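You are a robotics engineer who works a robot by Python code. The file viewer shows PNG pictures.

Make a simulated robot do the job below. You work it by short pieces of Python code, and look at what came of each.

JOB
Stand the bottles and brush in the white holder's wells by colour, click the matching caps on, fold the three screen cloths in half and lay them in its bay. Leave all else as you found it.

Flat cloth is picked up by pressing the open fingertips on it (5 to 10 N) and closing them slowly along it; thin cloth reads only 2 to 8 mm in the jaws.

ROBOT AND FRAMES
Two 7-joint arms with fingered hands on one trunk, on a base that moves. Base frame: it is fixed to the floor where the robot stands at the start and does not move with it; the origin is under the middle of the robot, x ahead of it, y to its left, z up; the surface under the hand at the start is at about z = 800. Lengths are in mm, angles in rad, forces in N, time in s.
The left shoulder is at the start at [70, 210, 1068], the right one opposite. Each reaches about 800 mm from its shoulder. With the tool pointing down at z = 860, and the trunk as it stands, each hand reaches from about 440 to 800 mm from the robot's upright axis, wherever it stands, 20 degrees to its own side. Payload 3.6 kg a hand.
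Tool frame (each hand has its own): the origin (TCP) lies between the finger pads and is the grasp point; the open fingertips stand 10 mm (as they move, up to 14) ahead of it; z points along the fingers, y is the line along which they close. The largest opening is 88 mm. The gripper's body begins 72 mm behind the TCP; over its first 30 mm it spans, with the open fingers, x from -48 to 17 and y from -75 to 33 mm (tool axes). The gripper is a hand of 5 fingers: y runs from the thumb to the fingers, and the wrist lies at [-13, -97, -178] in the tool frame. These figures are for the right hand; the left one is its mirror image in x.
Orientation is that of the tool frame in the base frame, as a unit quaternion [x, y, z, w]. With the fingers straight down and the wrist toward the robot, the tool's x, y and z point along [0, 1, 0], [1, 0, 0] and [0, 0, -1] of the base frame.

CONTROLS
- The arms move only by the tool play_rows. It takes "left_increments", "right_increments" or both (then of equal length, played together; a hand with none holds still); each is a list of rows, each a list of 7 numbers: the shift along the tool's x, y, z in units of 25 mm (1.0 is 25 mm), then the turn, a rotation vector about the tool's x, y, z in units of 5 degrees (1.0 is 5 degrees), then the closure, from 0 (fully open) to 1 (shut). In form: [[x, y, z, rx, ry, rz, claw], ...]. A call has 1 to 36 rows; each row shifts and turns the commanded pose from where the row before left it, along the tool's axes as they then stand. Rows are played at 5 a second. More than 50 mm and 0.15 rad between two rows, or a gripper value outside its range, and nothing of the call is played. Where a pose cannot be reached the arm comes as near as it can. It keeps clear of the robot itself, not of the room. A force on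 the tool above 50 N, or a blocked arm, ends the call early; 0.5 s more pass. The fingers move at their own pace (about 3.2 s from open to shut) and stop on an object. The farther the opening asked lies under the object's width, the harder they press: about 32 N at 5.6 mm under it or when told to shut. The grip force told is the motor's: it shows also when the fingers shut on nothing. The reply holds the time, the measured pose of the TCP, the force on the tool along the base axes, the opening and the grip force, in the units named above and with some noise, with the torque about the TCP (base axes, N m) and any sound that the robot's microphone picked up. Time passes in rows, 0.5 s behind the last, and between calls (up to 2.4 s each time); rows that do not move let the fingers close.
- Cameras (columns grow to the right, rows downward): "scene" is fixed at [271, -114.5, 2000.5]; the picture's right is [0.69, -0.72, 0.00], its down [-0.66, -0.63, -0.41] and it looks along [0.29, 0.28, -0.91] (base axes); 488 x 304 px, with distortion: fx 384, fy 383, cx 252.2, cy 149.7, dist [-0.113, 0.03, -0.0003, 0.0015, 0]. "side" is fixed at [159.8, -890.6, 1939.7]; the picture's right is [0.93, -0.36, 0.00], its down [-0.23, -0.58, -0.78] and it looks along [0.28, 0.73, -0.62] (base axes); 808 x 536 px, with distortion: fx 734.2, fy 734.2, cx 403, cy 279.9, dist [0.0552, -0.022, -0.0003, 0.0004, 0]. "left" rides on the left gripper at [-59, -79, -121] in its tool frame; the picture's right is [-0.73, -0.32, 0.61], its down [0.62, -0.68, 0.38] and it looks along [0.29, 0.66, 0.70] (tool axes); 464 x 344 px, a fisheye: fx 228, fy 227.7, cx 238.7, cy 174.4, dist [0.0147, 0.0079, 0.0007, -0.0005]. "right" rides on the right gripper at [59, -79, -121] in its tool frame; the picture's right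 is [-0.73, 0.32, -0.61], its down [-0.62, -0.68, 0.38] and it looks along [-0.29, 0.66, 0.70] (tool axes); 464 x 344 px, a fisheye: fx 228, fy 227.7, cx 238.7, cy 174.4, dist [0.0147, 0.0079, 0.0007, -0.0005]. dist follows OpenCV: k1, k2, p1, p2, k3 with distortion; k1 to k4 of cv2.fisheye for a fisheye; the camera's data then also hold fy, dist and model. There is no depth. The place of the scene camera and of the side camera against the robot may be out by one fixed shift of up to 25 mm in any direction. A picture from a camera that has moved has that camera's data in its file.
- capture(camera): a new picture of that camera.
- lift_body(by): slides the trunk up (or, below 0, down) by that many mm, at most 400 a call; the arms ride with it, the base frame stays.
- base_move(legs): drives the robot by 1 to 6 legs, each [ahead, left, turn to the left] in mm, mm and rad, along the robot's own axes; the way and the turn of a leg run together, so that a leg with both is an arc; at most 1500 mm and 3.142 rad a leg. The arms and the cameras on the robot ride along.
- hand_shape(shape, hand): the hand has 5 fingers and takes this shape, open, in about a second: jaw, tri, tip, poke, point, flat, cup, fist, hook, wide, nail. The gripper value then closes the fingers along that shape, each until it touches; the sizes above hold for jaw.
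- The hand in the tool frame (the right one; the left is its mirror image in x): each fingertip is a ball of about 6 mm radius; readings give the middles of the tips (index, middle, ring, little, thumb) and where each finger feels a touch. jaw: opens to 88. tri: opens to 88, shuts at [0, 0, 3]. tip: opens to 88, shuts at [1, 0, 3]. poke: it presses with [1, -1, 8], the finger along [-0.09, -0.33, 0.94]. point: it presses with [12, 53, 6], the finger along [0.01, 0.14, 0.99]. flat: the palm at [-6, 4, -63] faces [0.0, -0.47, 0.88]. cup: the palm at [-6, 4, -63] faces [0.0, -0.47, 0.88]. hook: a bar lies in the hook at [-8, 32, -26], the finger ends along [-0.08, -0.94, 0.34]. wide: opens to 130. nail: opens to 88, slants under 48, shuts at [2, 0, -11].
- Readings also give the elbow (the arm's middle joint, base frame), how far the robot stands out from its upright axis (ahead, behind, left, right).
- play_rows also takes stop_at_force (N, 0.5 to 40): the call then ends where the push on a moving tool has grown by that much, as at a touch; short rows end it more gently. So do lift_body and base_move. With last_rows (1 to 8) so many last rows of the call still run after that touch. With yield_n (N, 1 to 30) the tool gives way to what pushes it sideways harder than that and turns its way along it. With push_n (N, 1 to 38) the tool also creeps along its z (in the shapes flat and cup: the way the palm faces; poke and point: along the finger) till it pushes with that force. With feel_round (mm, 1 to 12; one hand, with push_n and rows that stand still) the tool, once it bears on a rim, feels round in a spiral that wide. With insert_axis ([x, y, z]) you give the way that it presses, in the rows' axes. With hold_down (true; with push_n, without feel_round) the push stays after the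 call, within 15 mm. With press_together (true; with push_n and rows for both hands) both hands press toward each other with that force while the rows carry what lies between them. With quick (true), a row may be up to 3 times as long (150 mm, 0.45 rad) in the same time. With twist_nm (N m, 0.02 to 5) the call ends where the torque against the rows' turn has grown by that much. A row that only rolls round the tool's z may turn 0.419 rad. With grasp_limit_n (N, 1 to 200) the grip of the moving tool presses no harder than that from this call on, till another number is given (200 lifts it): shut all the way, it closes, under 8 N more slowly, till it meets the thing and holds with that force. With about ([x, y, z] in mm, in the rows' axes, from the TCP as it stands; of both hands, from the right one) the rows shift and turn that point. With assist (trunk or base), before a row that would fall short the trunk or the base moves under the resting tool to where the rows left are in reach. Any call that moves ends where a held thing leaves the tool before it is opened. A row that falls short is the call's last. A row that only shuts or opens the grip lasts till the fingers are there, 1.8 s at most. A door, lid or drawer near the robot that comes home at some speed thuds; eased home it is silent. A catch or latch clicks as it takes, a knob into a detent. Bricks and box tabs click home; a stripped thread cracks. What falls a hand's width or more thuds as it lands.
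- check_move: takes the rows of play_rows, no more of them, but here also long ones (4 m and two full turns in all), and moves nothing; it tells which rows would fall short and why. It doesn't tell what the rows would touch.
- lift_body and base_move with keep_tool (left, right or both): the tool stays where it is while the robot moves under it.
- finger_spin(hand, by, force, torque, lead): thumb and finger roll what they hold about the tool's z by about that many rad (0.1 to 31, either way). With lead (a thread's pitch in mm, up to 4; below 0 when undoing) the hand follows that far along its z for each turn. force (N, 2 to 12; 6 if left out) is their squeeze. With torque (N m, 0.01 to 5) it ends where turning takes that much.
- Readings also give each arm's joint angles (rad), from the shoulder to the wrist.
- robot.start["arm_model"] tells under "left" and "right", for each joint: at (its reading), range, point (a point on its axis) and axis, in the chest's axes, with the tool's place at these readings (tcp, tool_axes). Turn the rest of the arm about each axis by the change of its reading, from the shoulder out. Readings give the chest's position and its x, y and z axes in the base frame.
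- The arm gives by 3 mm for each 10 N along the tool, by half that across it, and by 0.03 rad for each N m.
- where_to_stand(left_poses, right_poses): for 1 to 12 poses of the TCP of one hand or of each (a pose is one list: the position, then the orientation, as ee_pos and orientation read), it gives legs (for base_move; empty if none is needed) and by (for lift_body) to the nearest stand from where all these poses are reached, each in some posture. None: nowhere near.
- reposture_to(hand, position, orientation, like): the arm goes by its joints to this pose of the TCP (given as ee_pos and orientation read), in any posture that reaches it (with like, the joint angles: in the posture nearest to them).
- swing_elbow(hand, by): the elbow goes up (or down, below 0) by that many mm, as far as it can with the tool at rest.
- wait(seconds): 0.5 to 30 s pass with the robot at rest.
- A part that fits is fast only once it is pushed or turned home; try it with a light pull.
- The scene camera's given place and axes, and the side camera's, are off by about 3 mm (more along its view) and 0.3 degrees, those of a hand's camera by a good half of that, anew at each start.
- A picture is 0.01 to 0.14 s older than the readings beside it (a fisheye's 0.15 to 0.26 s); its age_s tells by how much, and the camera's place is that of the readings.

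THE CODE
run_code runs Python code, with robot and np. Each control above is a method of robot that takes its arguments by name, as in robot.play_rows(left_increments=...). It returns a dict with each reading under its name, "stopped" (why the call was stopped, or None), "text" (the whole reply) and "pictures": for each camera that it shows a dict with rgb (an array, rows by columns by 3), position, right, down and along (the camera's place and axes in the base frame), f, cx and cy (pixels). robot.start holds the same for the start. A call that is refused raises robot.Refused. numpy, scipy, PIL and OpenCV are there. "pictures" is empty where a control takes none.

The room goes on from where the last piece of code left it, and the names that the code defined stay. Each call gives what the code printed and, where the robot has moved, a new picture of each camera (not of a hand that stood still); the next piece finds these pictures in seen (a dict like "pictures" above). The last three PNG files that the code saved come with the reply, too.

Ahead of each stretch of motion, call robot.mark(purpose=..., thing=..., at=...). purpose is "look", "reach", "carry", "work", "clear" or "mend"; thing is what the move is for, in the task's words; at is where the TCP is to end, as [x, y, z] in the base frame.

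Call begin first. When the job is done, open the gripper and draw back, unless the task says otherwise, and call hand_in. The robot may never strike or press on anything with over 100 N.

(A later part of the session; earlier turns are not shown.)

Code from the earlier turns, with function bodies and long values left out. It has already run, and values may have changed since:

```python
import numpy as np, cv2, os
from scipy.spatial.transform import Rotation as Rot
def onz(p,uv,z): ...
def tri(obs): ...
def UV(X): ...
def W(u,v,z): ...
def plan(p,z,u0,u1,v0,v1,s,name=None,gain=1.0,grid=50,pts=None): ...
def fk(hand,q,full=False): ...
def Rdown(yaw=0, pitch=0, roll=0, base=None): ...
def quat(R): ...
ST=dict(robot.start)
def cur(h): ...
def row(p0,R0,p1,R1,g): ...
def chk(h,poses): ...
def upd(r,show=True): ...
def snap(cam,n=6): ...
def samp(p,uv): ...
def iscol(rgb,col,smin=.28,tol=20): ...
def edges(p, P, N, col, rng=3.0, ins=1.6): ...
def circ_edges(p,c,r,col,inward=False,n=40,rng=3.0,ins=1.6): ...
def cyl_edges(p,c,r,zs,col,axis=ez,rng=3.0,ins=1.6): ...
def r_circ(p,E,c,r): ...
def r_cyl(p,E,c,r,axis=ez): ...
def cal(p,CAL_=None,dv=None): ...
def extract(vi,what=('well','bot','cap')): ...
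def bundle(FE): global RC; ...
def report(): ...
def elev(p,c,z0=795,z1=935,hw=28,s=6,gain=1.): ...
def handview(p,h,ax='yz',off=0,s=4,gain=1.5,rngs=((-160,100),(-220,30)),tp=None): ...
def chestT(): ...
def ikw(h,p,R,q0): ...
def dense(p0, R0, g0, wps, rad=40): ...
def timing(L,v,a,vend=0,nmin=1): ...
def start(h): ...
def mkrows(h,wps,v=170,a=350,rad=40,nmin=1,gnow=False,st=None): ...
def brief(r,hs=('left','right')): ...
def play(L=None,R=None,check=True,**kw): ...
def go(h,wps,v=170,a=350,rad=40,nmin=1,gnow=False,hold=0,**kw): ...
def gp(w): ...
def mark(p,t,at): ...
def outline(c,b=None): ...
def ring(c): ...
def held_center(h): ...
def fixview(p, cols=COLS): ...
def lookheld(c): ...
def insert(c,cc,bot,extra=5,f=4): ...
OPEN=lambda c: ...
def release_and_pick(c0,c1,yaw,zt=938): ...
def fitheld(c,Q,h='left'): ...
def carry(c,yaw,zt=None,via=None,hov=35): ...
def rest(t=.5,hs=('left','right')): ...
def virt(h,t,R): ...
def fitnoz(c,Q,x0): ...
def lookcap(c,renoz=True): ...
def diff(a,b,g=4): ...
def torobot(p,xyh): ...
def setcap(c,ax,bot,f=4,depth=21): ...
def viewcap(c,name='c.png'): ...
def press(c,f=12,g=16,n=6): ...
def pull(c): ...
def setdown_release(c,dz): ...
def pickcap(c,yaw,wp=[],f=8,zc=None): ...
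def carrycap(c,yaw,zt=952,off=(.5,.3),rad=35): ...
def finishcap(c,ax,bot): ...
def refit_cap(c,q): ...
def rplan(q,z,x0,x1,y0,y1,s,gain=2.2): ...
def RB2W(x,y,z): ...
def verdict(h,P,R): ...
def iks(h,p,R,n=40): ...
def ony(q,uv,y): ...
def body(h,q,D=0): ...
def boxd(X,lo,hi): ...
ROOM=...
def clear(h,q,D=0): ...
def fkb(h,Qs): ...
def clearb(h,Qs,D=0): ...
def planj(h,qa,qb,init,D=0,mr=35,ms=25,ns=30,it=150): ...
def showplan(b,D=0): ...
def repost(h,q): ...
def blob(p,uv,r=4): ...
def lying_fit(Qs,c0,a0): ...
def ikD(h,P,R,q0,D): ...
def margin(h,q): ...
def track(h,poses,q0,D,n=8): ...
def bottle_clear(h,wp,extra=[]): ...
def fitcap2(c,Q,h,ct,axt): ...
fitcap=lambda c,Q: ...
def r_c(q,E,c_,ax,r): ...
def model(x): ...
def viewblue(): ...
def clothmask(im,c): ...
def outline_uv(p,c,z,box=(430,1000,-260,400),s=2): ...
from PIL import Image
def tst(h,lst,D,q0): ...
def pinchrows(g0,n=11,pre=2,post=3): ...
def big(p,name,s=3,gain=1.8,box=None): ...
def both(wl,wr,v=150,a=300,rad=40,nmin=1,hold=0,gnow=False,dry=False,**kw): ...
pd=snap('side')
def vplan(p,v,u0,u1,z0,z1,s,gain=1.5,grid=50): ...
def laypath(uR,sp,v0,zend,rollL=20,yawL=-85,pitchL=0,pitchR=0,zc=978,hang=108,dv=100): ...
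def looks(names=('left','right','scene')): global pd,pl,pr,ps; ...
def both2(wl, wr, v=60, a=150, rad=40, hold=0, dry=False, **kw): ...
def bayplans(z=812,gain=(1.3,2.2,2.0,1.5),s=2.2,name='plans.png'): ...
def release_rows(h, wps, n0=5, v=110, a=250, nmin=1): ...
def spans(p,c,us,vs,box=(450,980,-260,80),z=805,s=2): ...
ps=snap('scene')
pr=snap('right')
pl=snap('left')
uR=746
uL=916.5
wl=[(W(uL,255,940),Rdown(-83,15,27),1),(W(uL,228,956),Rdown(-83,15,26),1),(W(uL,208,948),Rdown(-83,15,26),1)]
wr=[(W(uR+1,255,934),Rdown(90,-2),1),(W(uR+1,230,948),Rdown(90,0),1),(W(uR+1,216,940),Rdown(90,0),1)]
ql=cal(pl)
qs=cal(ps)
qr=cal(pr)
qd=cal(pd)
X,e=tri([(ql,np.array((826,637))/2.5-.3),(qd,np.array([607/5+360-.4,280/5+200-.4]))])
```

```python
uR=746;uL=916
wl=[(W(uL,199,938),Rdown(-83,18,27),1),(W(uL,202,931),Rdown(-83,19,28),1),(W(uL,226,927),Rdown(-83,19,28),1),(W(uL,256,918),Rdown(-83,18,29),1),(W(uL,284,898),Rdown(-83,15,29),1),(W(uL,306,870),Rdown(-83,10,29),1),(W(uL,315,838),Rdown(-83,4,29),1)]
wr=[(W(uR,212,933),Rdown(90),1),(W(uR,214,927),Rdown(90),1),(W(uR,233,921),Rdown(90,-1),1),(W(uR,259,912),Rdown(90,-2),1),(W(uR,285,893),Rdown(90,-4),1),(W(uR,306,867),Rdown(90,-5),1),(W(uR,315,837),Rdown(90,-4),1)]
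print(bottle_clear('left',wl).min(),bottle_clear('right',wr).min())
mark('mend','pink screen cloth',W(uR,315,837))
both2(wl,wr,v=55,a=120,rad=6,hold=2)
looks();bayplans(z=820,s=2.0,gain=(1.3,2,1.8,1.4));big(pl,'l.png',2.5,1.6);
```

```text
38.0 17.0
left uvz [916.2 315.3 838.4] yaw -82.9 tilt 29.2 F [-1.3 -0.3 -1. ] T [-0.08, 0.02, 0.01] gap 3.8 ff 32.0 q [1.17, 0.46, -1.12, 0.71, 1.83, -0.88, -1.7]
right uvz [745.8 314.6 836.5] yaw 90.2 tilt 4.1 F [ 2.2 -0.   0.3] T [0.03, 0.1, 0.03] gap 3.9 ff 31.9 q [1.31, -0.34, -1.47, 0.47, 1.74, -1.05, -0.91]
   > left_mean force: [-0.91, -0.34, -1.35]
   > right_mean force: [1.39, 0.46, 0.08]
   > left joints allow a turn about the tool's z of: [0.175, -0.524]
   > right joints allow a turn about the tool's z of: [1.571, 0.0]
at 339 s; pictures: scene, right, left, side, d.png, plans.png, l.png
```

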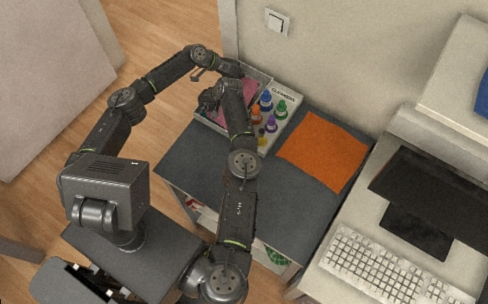

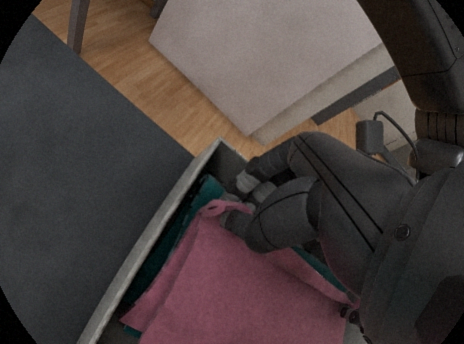

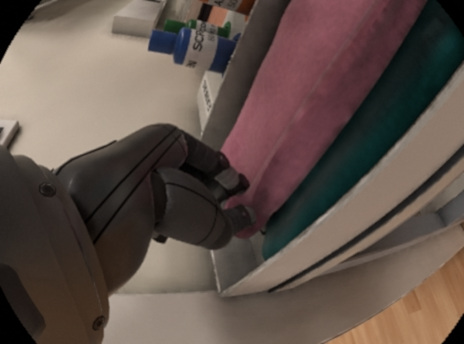

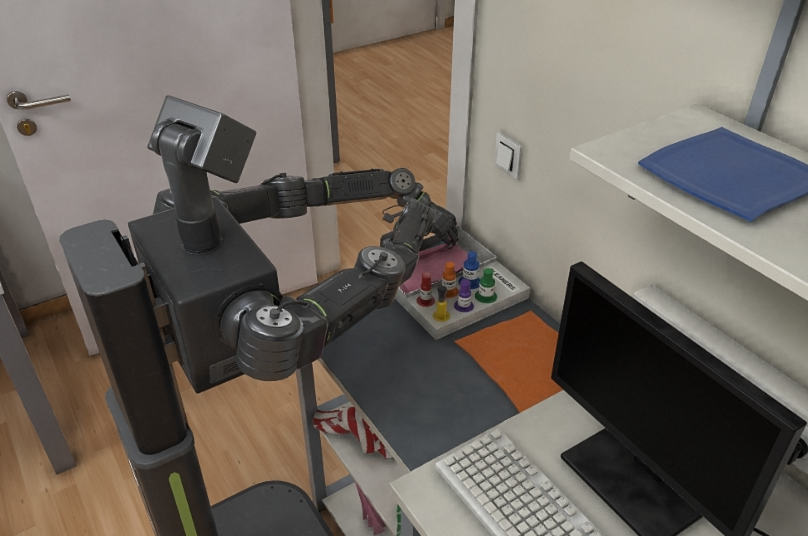

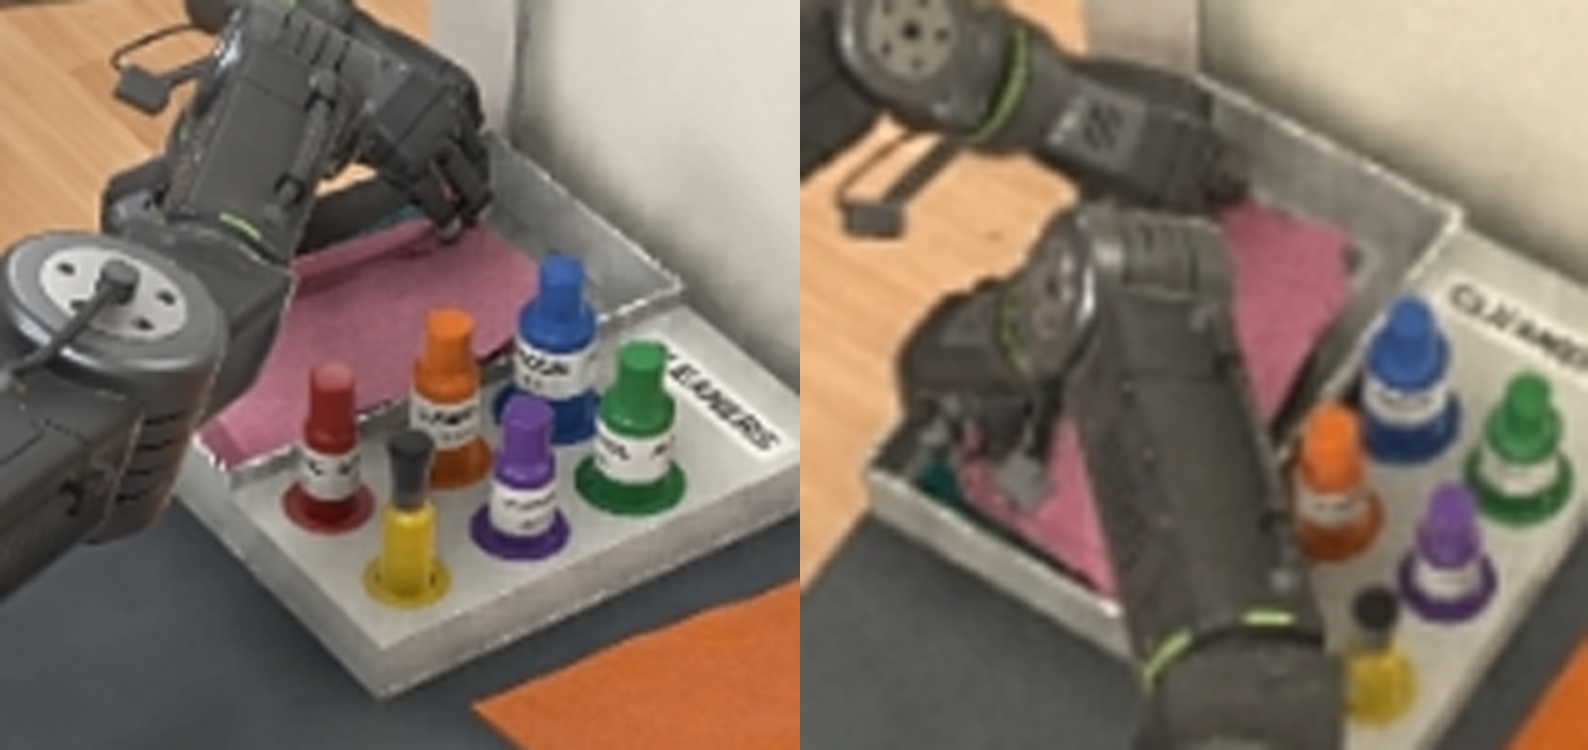

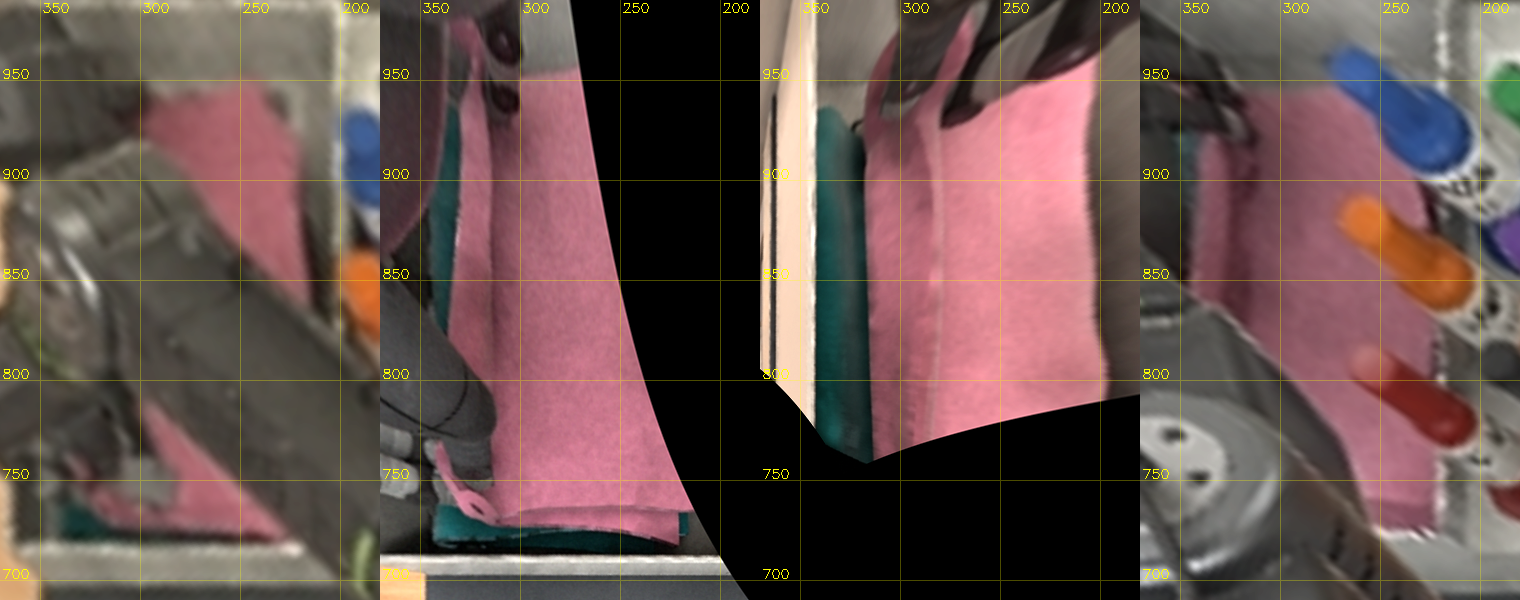

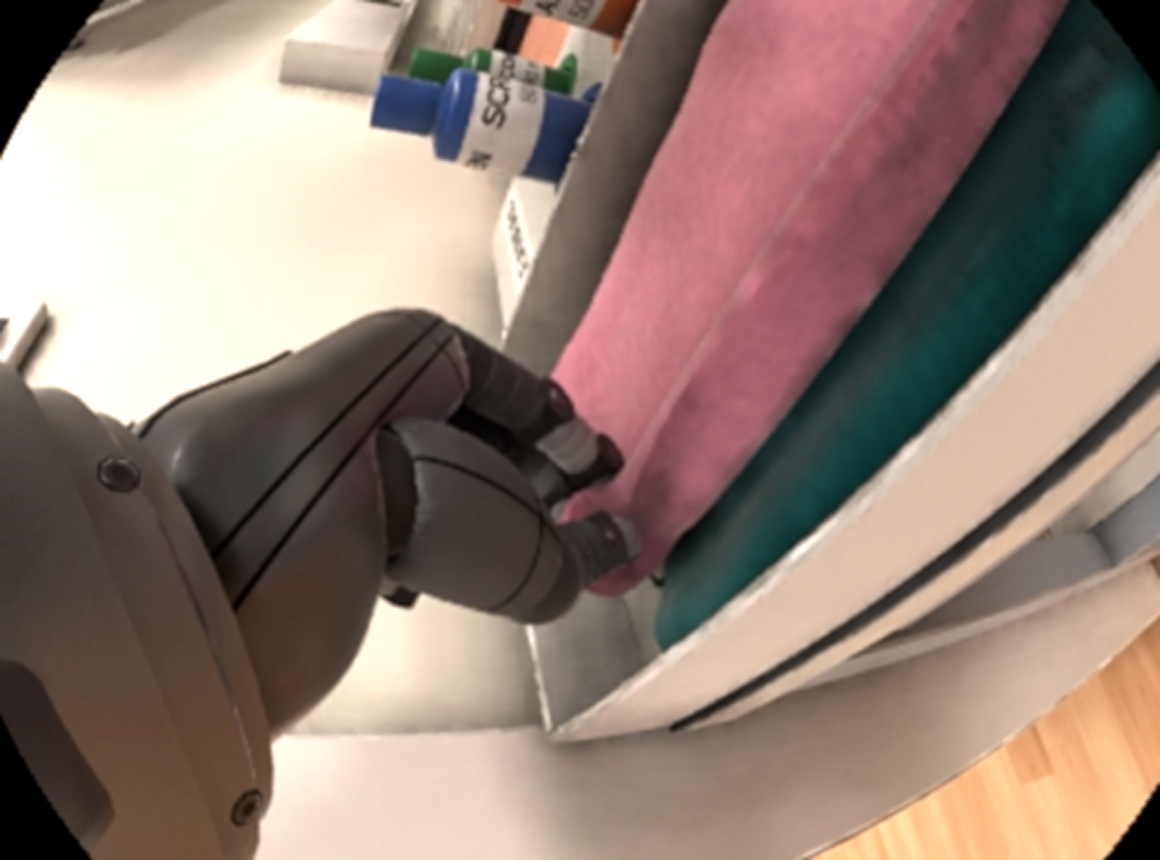

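```python
g=gp(26)
wl=[(W(916,313,842),Rdown(-83,2,29),g),(W(912,313,878),Rdown(-83,0,27),gp(34)),(W(880,295,935),Rdown(-84,0,20),gp(45))]
wr=[(W(746,311,841),Rdown(90,-2),g),(W(746,311,878),Rdown(90,-1),gp(34)),(W(725,290,935),Rdown(90,0),gp(45))]
Lr=release_rows('left',wl,6);Rr=release_rows('right',wr,6)
mark('clear','pink screen cloth',W(725,290,935))
play(L=Lr,R=Rr);rest(.5)
looks();bayplans(z=822,s=2.0,gain=(1.3,1.6,1.6,1.4));big(pl,'l.png',4,1.6,(200,20,464,320));
```

```text
left uvz [879.6 294.8 934.6] yaw -83.9 tilt 19.9 F [ 0.4  0.  -1.9] T [-0.12, 0.0, -0.01] gap 44.0 ff 0.0 q [1.37, 0.57, -1.26, 1.0, 1.78, -1.08, -1.28]
right uvz [723.8 290.7 935.6] yaw 89.7 tilt 0.3 F [-0.2 -0.5  0.1] T [0.07, -0.02, -0.03] gap 43.5 ff 0.2 q [1.46, -0.03, -1.46, 1.06, 1.75, -1.06, -0.57]
   > left joints allow a turn about the tool's z of: [0.349, -1.222]
   > right joints allow a turn about the tool's z of: [1.92, -0.524]
left uvz [879.6 294.7 934.6] yaw -83.9 tilt 19.9 F [ 0.4 -0.1 -1.6] T [-0.09, 0.02, -0.01] gap 44.0 ff 0.1 q [1.37, 0.57, -1.26, 1.0, 1.78, -1.08, -1.28]
right uvz [723.9 290.8 935.7] yaw 89.7 tilt 0.3 F [ 0.1 -0.2 -0.3] T [0.05, 0.02, -0.02] gap 43.5 ff 0.0 q [1.46, -0.03, -1.46, 1.06, 1.75, -1.06, -0.57]
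   > left_mean force: [0.26, 0.03, -1.71]
   > right_mean force: [0.06, -0.4, -0.21]
at 343 s; pictures: scene, right, left, side, d.png, plans.png, l.png
```

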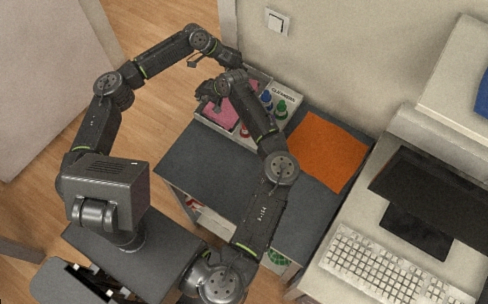

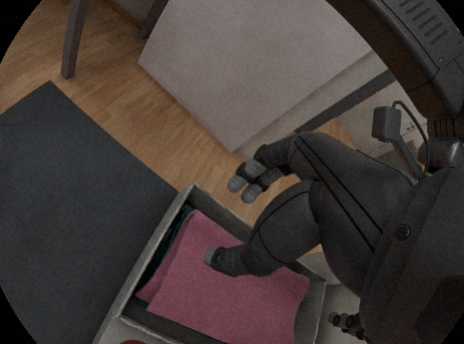

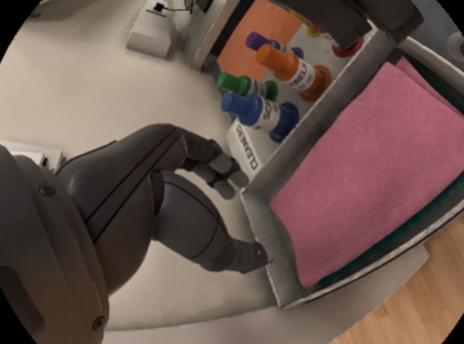

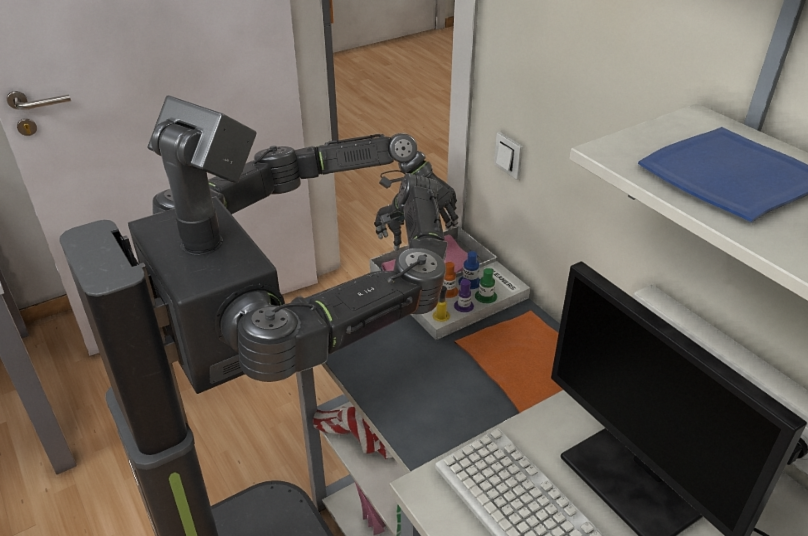

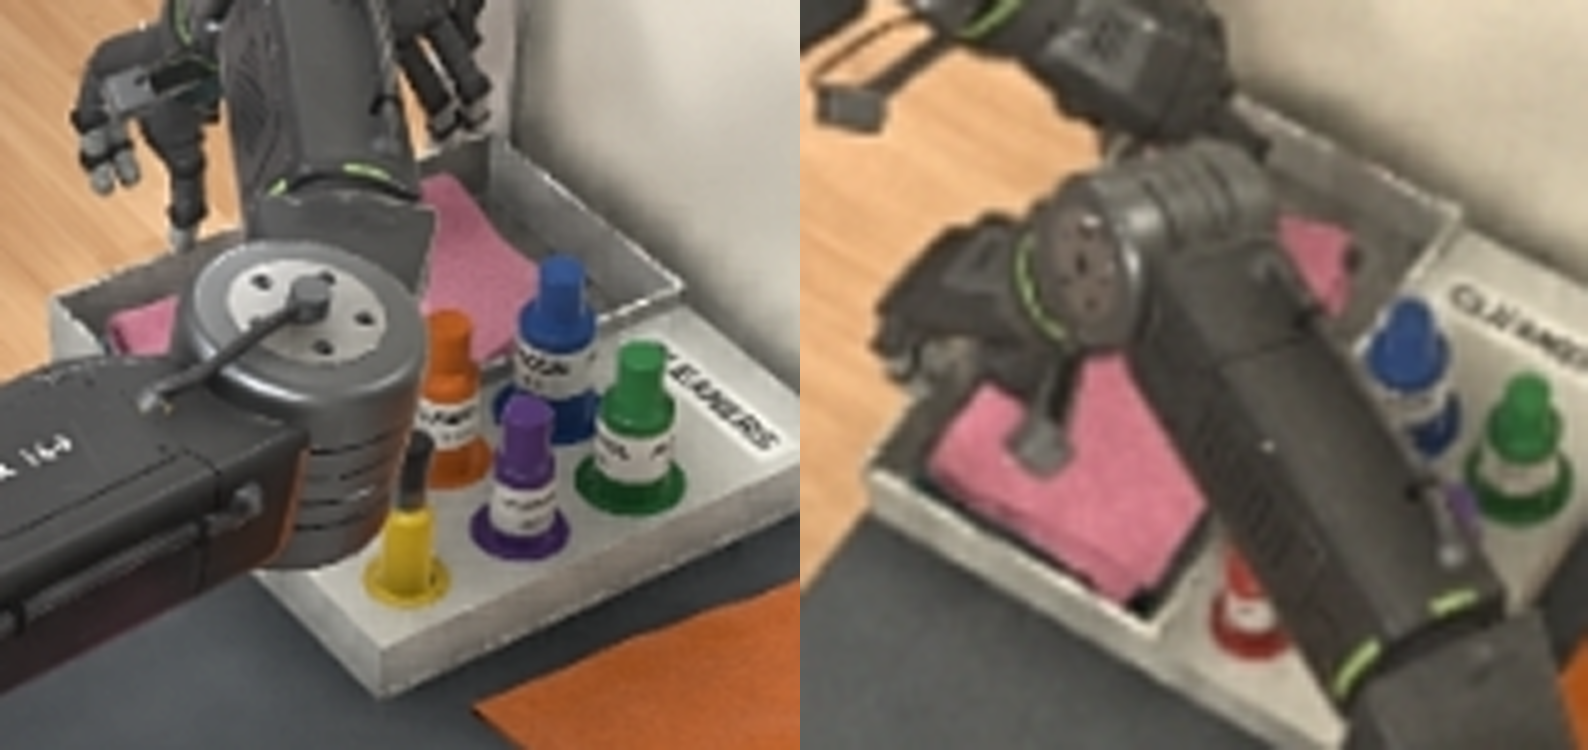

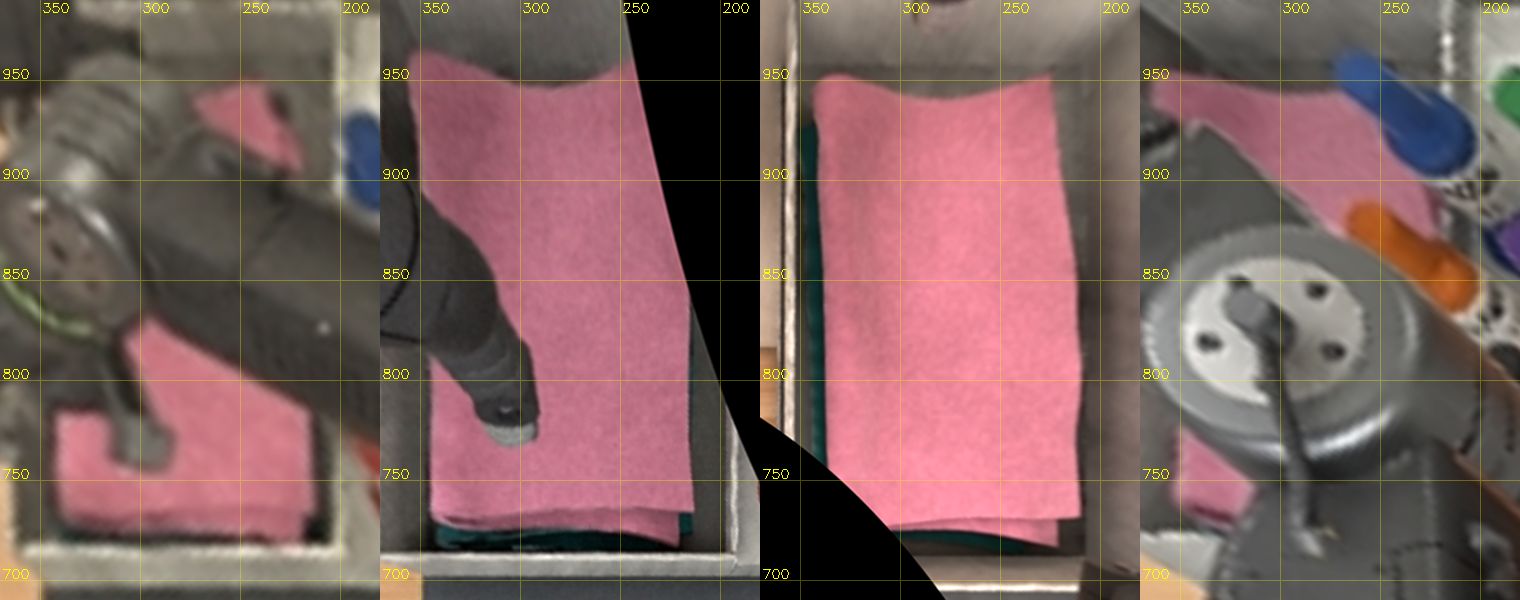

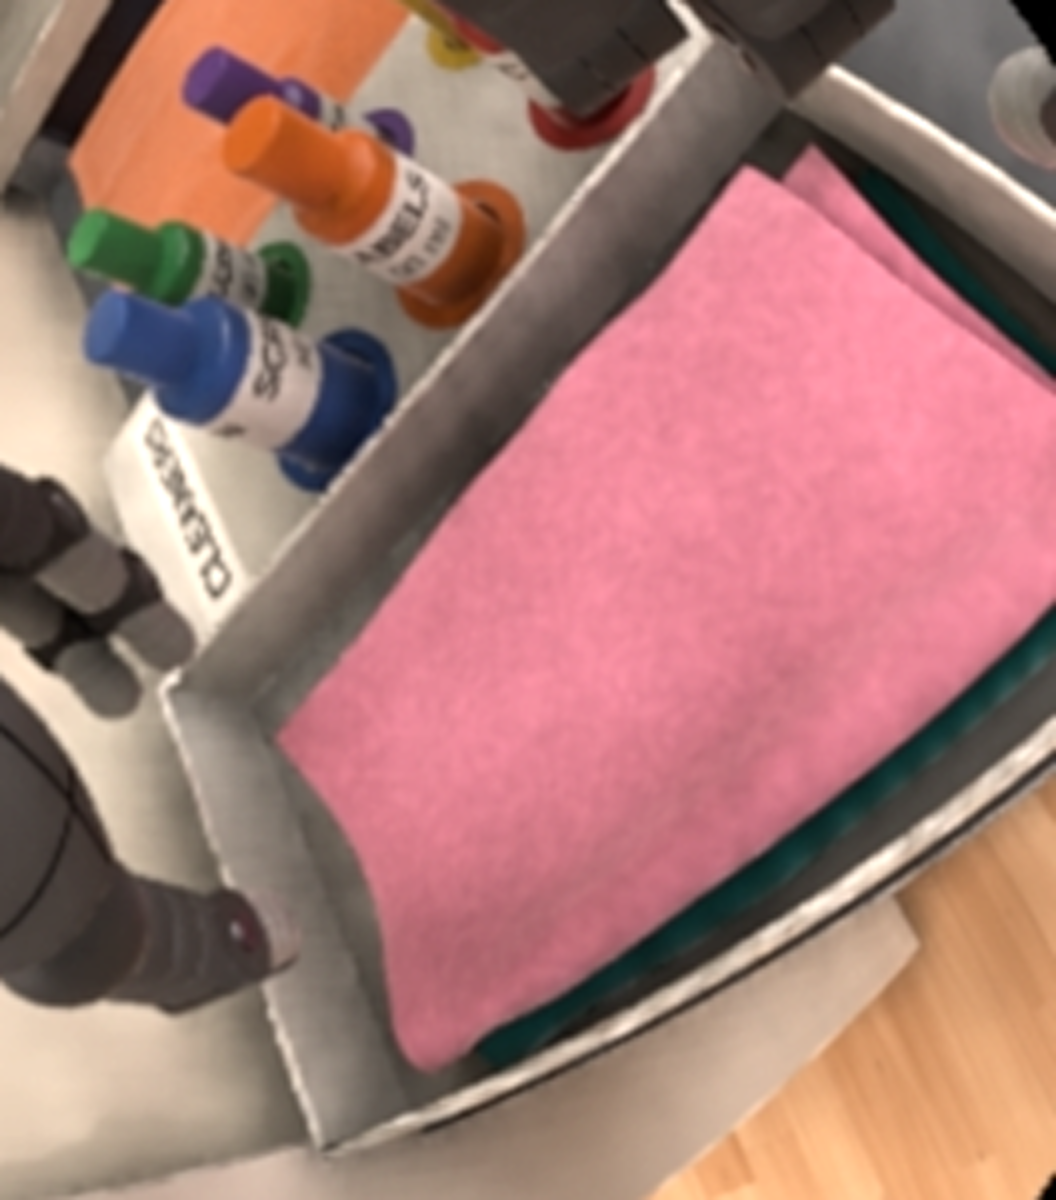

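```python
print(ROOM)
q=np.array(ST['right_joint angles'])
for p,R in[((735,150,958),Rdown(90)),((750,0,955),Rdown(88)),((755,-97.5,900),Rdown(87)),((755,-97.5,812),Rdown(87)),((630,-92,817),Rdown(88)),((510,-88,817),Rdown(90))]:
    q,e=ikD('right',W(*p),R,q,-70);x,y,hd=ST['robot x, y, heading'];Rz=Rot.from_euler('z',hd).as_matrix()
    _,_,P,Ax=fk('right',q,True);Pw=(Rz@(P+[3,0,1137.5]).T).T+[x,y,0]
    print(p,round(e,1),q.round(2),'elbow',UV(Pw[3]).round(),'wrist',UV(Pw[5]).round(),UV(Pw[6]).round())
```

```text
[([455, -232, 0], [980, 362, 806]), ([378, -1500, 0], [990, -236, 864]), ([440, -800, 0], [630, -250, 888]), ([712, -900, 860], [760, -266, 1225]), ([700, 60, 0], [980, 360, 920]), ([983, -1500, 0], [1100, 440, 2500]), ([-400, -1000, 0], [378, -235, 900])]
(735, 150, 958) 0.0 [ 1.5  0.4 -1.4  1.4  1.8 -1.1 -0.7] elbow [ 562. -172. 1109.] wrist [ 748.   53. 1136.] [ 748.   86. 1092.]
(750, 0, 955) 0.0 [ 1.4  0.7 -1.3  1.4  1.9 -1.2 -0.9] elbow [ 519. -262. 1104.] wrist [ 759.  -97. 1133.] [ 760.  -64. 1089.]
(755, -97.5, 900) 0.0 [ 1.3  0.8 -1.3  1.3  2.  -1.3 -1.2] elbow [ 488. -297. 1084.] wrist [ 763. -195. 1078.] [ 764. -162. 1034.]
(755, -97.5, 812) 0.0 [ 1.2  0.8 -1.4  1.2  1.9 -1.2 -1.3] elbow [ 489. -282. 1047.] wrist [ 763. -195.  990.] [ 764. -162.  946.]
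(630, -92, 817) 0.0 [ 1.1  1.1 -1.4  1.8  1.9 -1.  -1.1] elbow [ 407. -354. 1065.] wrist [ 639. -189.  995.] [ 640. -156.  951.]
(510, -88, 817) 0.0 [ 1.   1.4 -1.5  2.3  1.7 -0.8 -0.9] elbow [ 335. -387. 1093.] wrist [ 523. -185.  995.] [ 523. -152.  951.]
at 343 s; pictures: none, as the robot has not moved
```

```python
qs=cal(ps);qd=cal(pd)
for a_,b_ in(((1203,437),(1160,524)),((1185,458),(1140,534)),((1104,565),(1103,755))):
    X,e=tri([(qs,np.array(a_)/3-.33),(qd,np.array(b_)/2-.25)]);print(UV(X),e.round(1))
```

```text
[ 742.8 -268.1 1218.9] [ 0.3 -0.3 -0.3  0.2]
[ 724.4 -264.5 1213.5] [ 1.  -0.9 -0.8  0.5]
[ 721.8 -270.   965.7] [-0.  0.  0. -0.]
at 343 s; pictures: none, as the robot has not moved
```

```python
g=gp(56)
wr=[(W(728,235,962),Rdown(90),gp(50),30),(W(752,-40,960),Rdown(88),g,50),(W(755,-96.5,885),Rdown(87),g,40),(W(755,-96.5,826),Rdown(87),g)]
print(bottle_clear('right',wr).min())
mark('reach','orange screen cloth',W(755,-96.5,826))
go('right',wr,v=170,a=300,hold=1)
print(UV(ST['right_elbow']))
ps=snap('scene');pr=snap('right')
a=plan(cal(ps),805,690,980,-260,70,2,gain=1.3);b=plan(cal(pr),805,690,980,-260,70,2,gain=1.5)
Image.fromarray(np.hstack([a,b])).save('plans.png')
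```

```text
31.0
right uvz [756.4 -97.6 825.1] yaw 87.2 tilt 0.4 F [-0.1 -0.3  0.1] T [0.05, -0.0, -0.02] gap 53.5 ff 0.1 q [1.22, 0.79, -1.42, 1.22, 2.01, -1.14, -1.3]
   > right joints allow a turn about the tool's z of: [3.316, -0.349]
[ 486.9 -286.2 1062. ]
at 348 s; pictures: scene, right, side, plans.png
```

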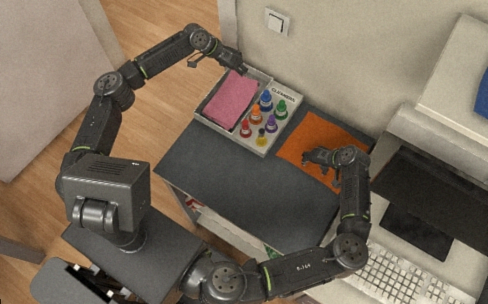

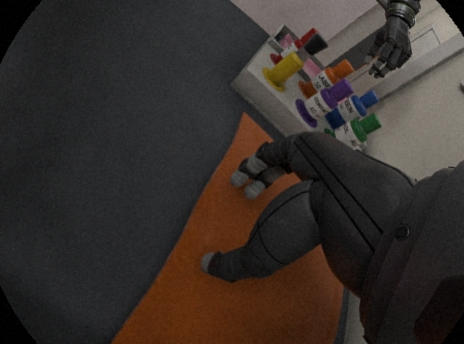

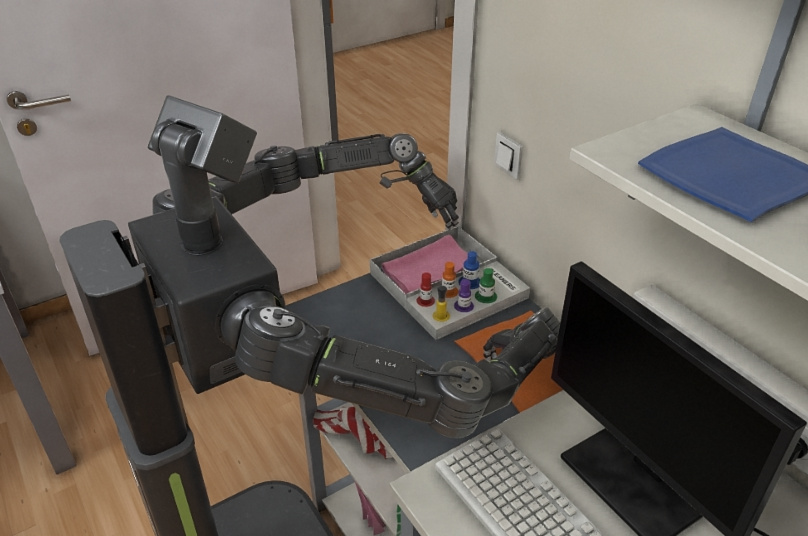

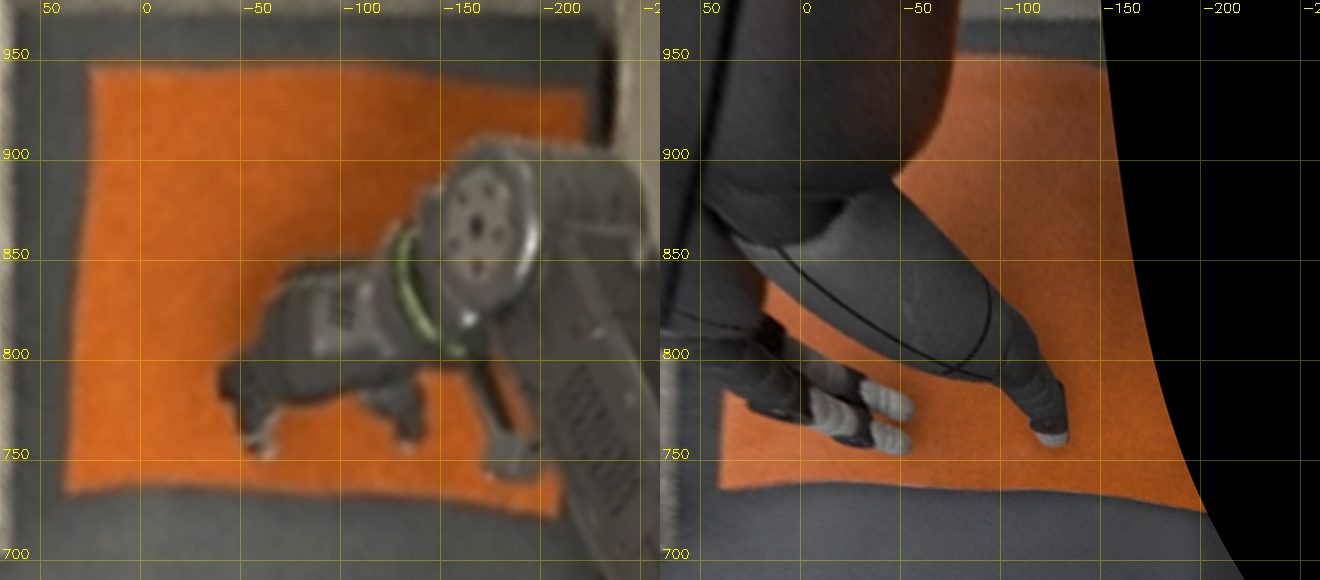

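```python
g=gp(56)
mark('reach','orange screen cloth',W(755,-95,812))
go('right',[(W(755,-95,818),Rdown(87),g,4),(W(755,-95,806),Rdown(87),g)],v=40,a=150,stop_at_force=4)
mark('work','orange screen cloth',W(755,-95,812))
r=play(R=pinchrows(g),push_n=7,check=False)
print(ST['right_fingertips'])
ps=snap('scene');pr=snap('right')
a=plan(cal(ps),805,690,980,-260,70,2,gain=1.3);b=plan(cal(pr),805,690,980,-260,70,2,gain=1.5)
Image.fromarray(np.hstack([a,b])).save('plans.png')
```

```text
STOPPED: stopped in row 4 (right hand): the force on the tool changed by as much as was asked; the commanded pose now lies on the row's line, as far along as the tool got
right uvz [756.1 -94.  812.7] yaw 87.2 tilt 0.3 F [ 0.8 -0.3  2.4] T [-0.04, 0.03, -0.01] gap 53.5 ff 0.1 q [1.2, 0.77, -1.42, 1.2, 1.99, -1.13, -1.3]
   > right joints allow a turn about the tool's z of: [3.316, -0.524]
   > stopped in row 4 (right hand): the force on the tool changed by as much as was asked; the commanded pose now lies on the row's line, as far along as the tool got
right uvz [755.3 -92.6 811.3] yaw 87.3 tilt 0.1 F [-2.2  1.9  8.3] T [0.06, 0.03, 0.02] gap 7.8 ff 31.4 q [1.19, 0.76, -1.41, 1.19, 1.99, -1.13, -1.31]
   > left_mean force: [0.17, 0.02, -1.52]
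   > right_mean force: [0.03, 0.94, 6.47]
   > right joints allow a turn about the tool's z of: [3.316, -0.524]
[[7.1, 12.6, 2.7], [-8.9, 7.2, 1.0], [-21.3, -4.8, -55.2], [-31.0, -5.3, -59.3], [2.3, -1.8, -1.8]]
at 356 s; pictures: scene, right, side, plans.png
```

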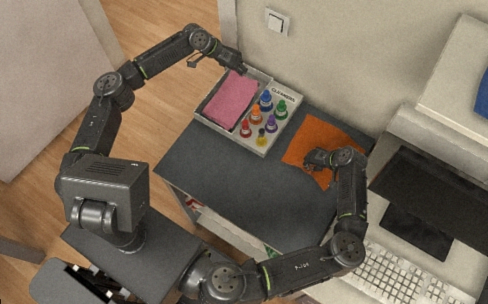

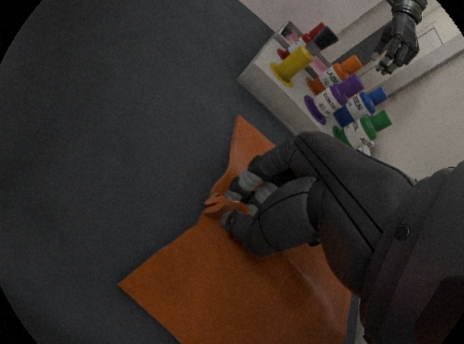

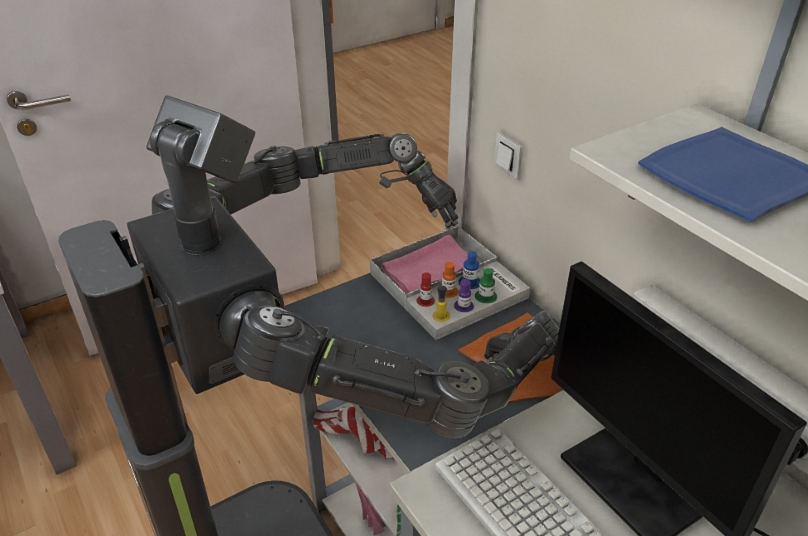

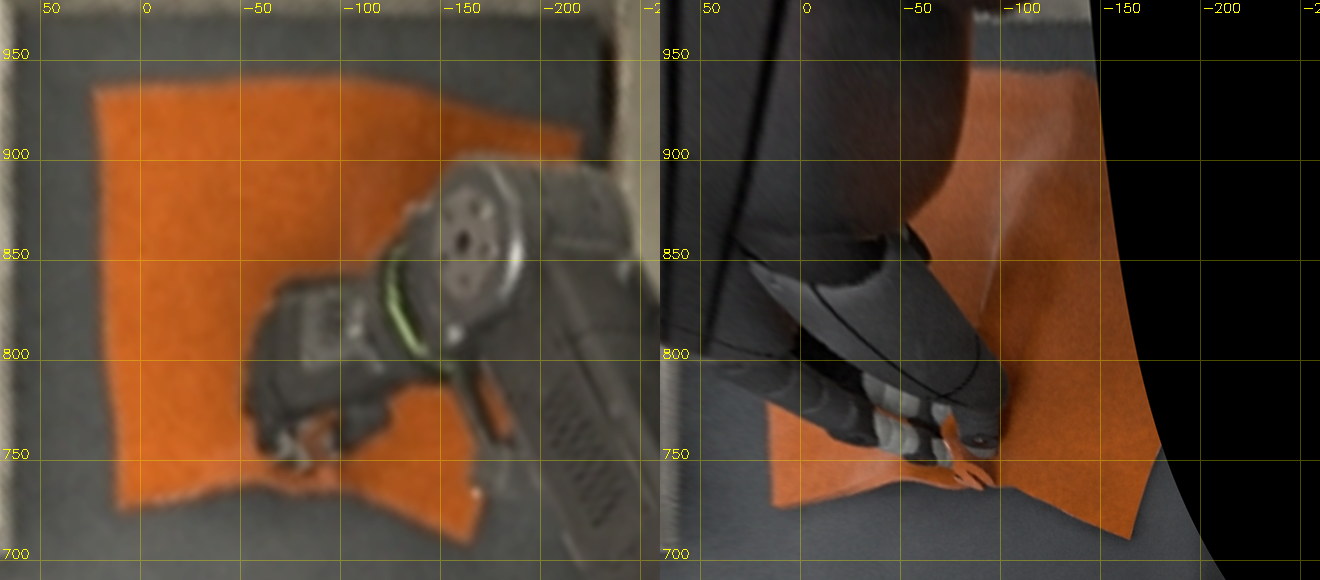

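```python
g=gp(56)
wr=[(W(745,-92,820),Rdown(87),1),(W(680,-90,820),Rdown(88),1),(W(545,-88,820),Rdown(90),1),(W(512,-88,820),Rdown(90),1),(W(508,-88,819),Rdown(90),1)]
wl=[(W(872,280,946),Rdown(-84,0,19),gp(46)),(W(845,225,962),Rdown(-86,0,14),gp(50)),(W(715,-20,955),Rdown(-90,0,2),g),(W(683,-92,895),Rdown(-90),g),(W(680,-94,832),Rdown(-90),g)]
print(bottle_clear('left',wl).min())
mark('reach','orange screen cloth',W(680,-94,832))
both2(wl,wr,v=150,a=250,rad=35,hold=2)
ps=snap('scene');pr=snap('right');pl=snap('left')
a=plan(cal(ps),805,450,730,-260,60,1.6,gain=1.3);b=plan(cal(pr),805,450,730,-260,60,1.6,gain=1.5);c=plan(cal(pl),805,450,730,-260,60,1.6,gain=1.3)
Image.fromarray(np.hstack([a,b,c])).save('plans.png')
```

```text
31.0
left uvz [681.6 -94.3 831.2] yaw -90.1 tilt 0.3 F [-0.4 -0.4  0.8] T [0.08, -0.05, 0.01] gap 56.6 ff 0.1 q [1.26, -0.14, -1.54, 1.01, 1.57, -0.89, -0.52]
right uvz [508.2 -88.  815.6] yaw 89.5 tilt 0.3 F [0.6 0.3 0.1] T [-0.05, 0.01, 0.02] gap 6.9 ff 31.9 q [1.0, 1.4, -1.51, 2.27, 1.68, -0.79, -0.92]
   > left_mean force: [0.26, -0.43, 0.56]
   > right_mean force: [0.63, 0.85, 0.19]
   > left joints allow a turn about the tool's z of: [0.349, -1.571]
   > right joints allow a turn about the tool's z of: [0.698, -1.92]
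at 362 s; pictures: scene, right, left, side, plans.png
```

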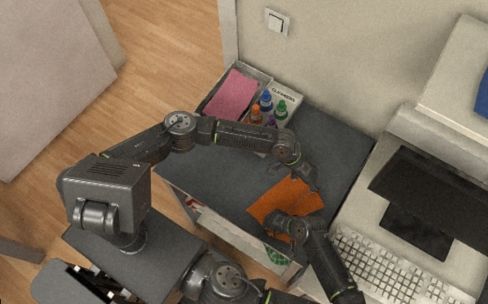

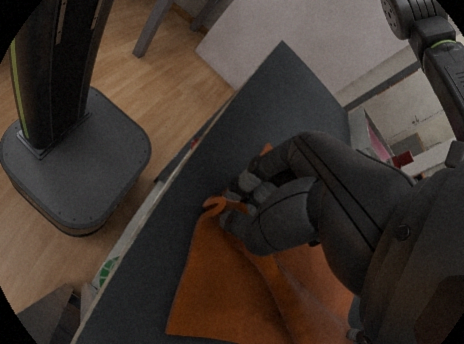

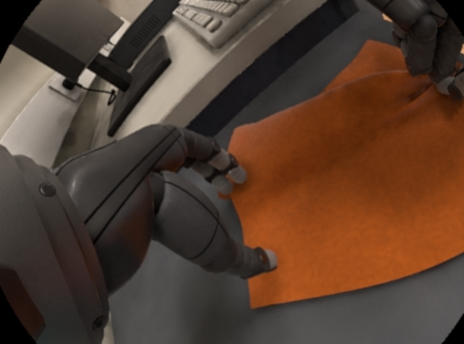

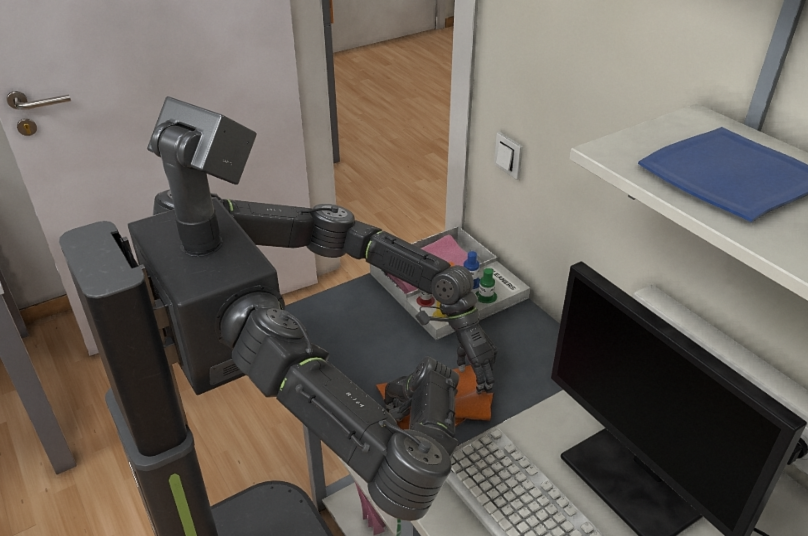

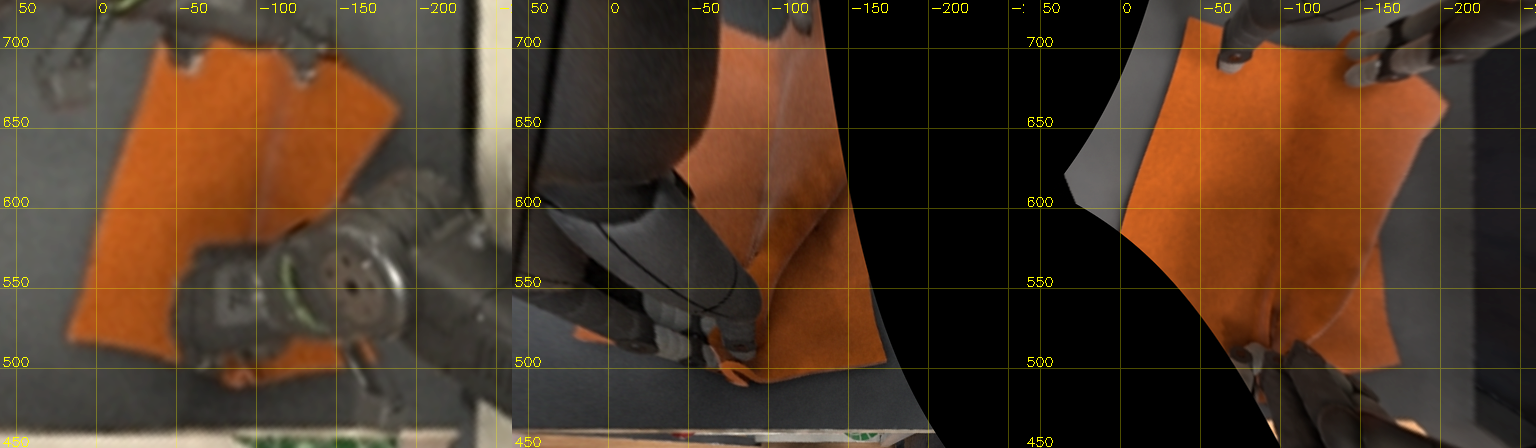

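```python
pd=snap('side')
big(pl,'l.png',4,1.8,(170,10,464,330));big(pr,'r.png',5,2.6,(140,130,390,344))
a=big(pd,'d.png',6,1.8,(365,330,510,450));b=big(ps,'d.png',9,1.5,(240,160,335,240));Image.fromarray(np.hstack([a,b])[:, :1720]).save('d.png')
```

```text
at 362 s; pictures: l.png, r.png, d.png
```

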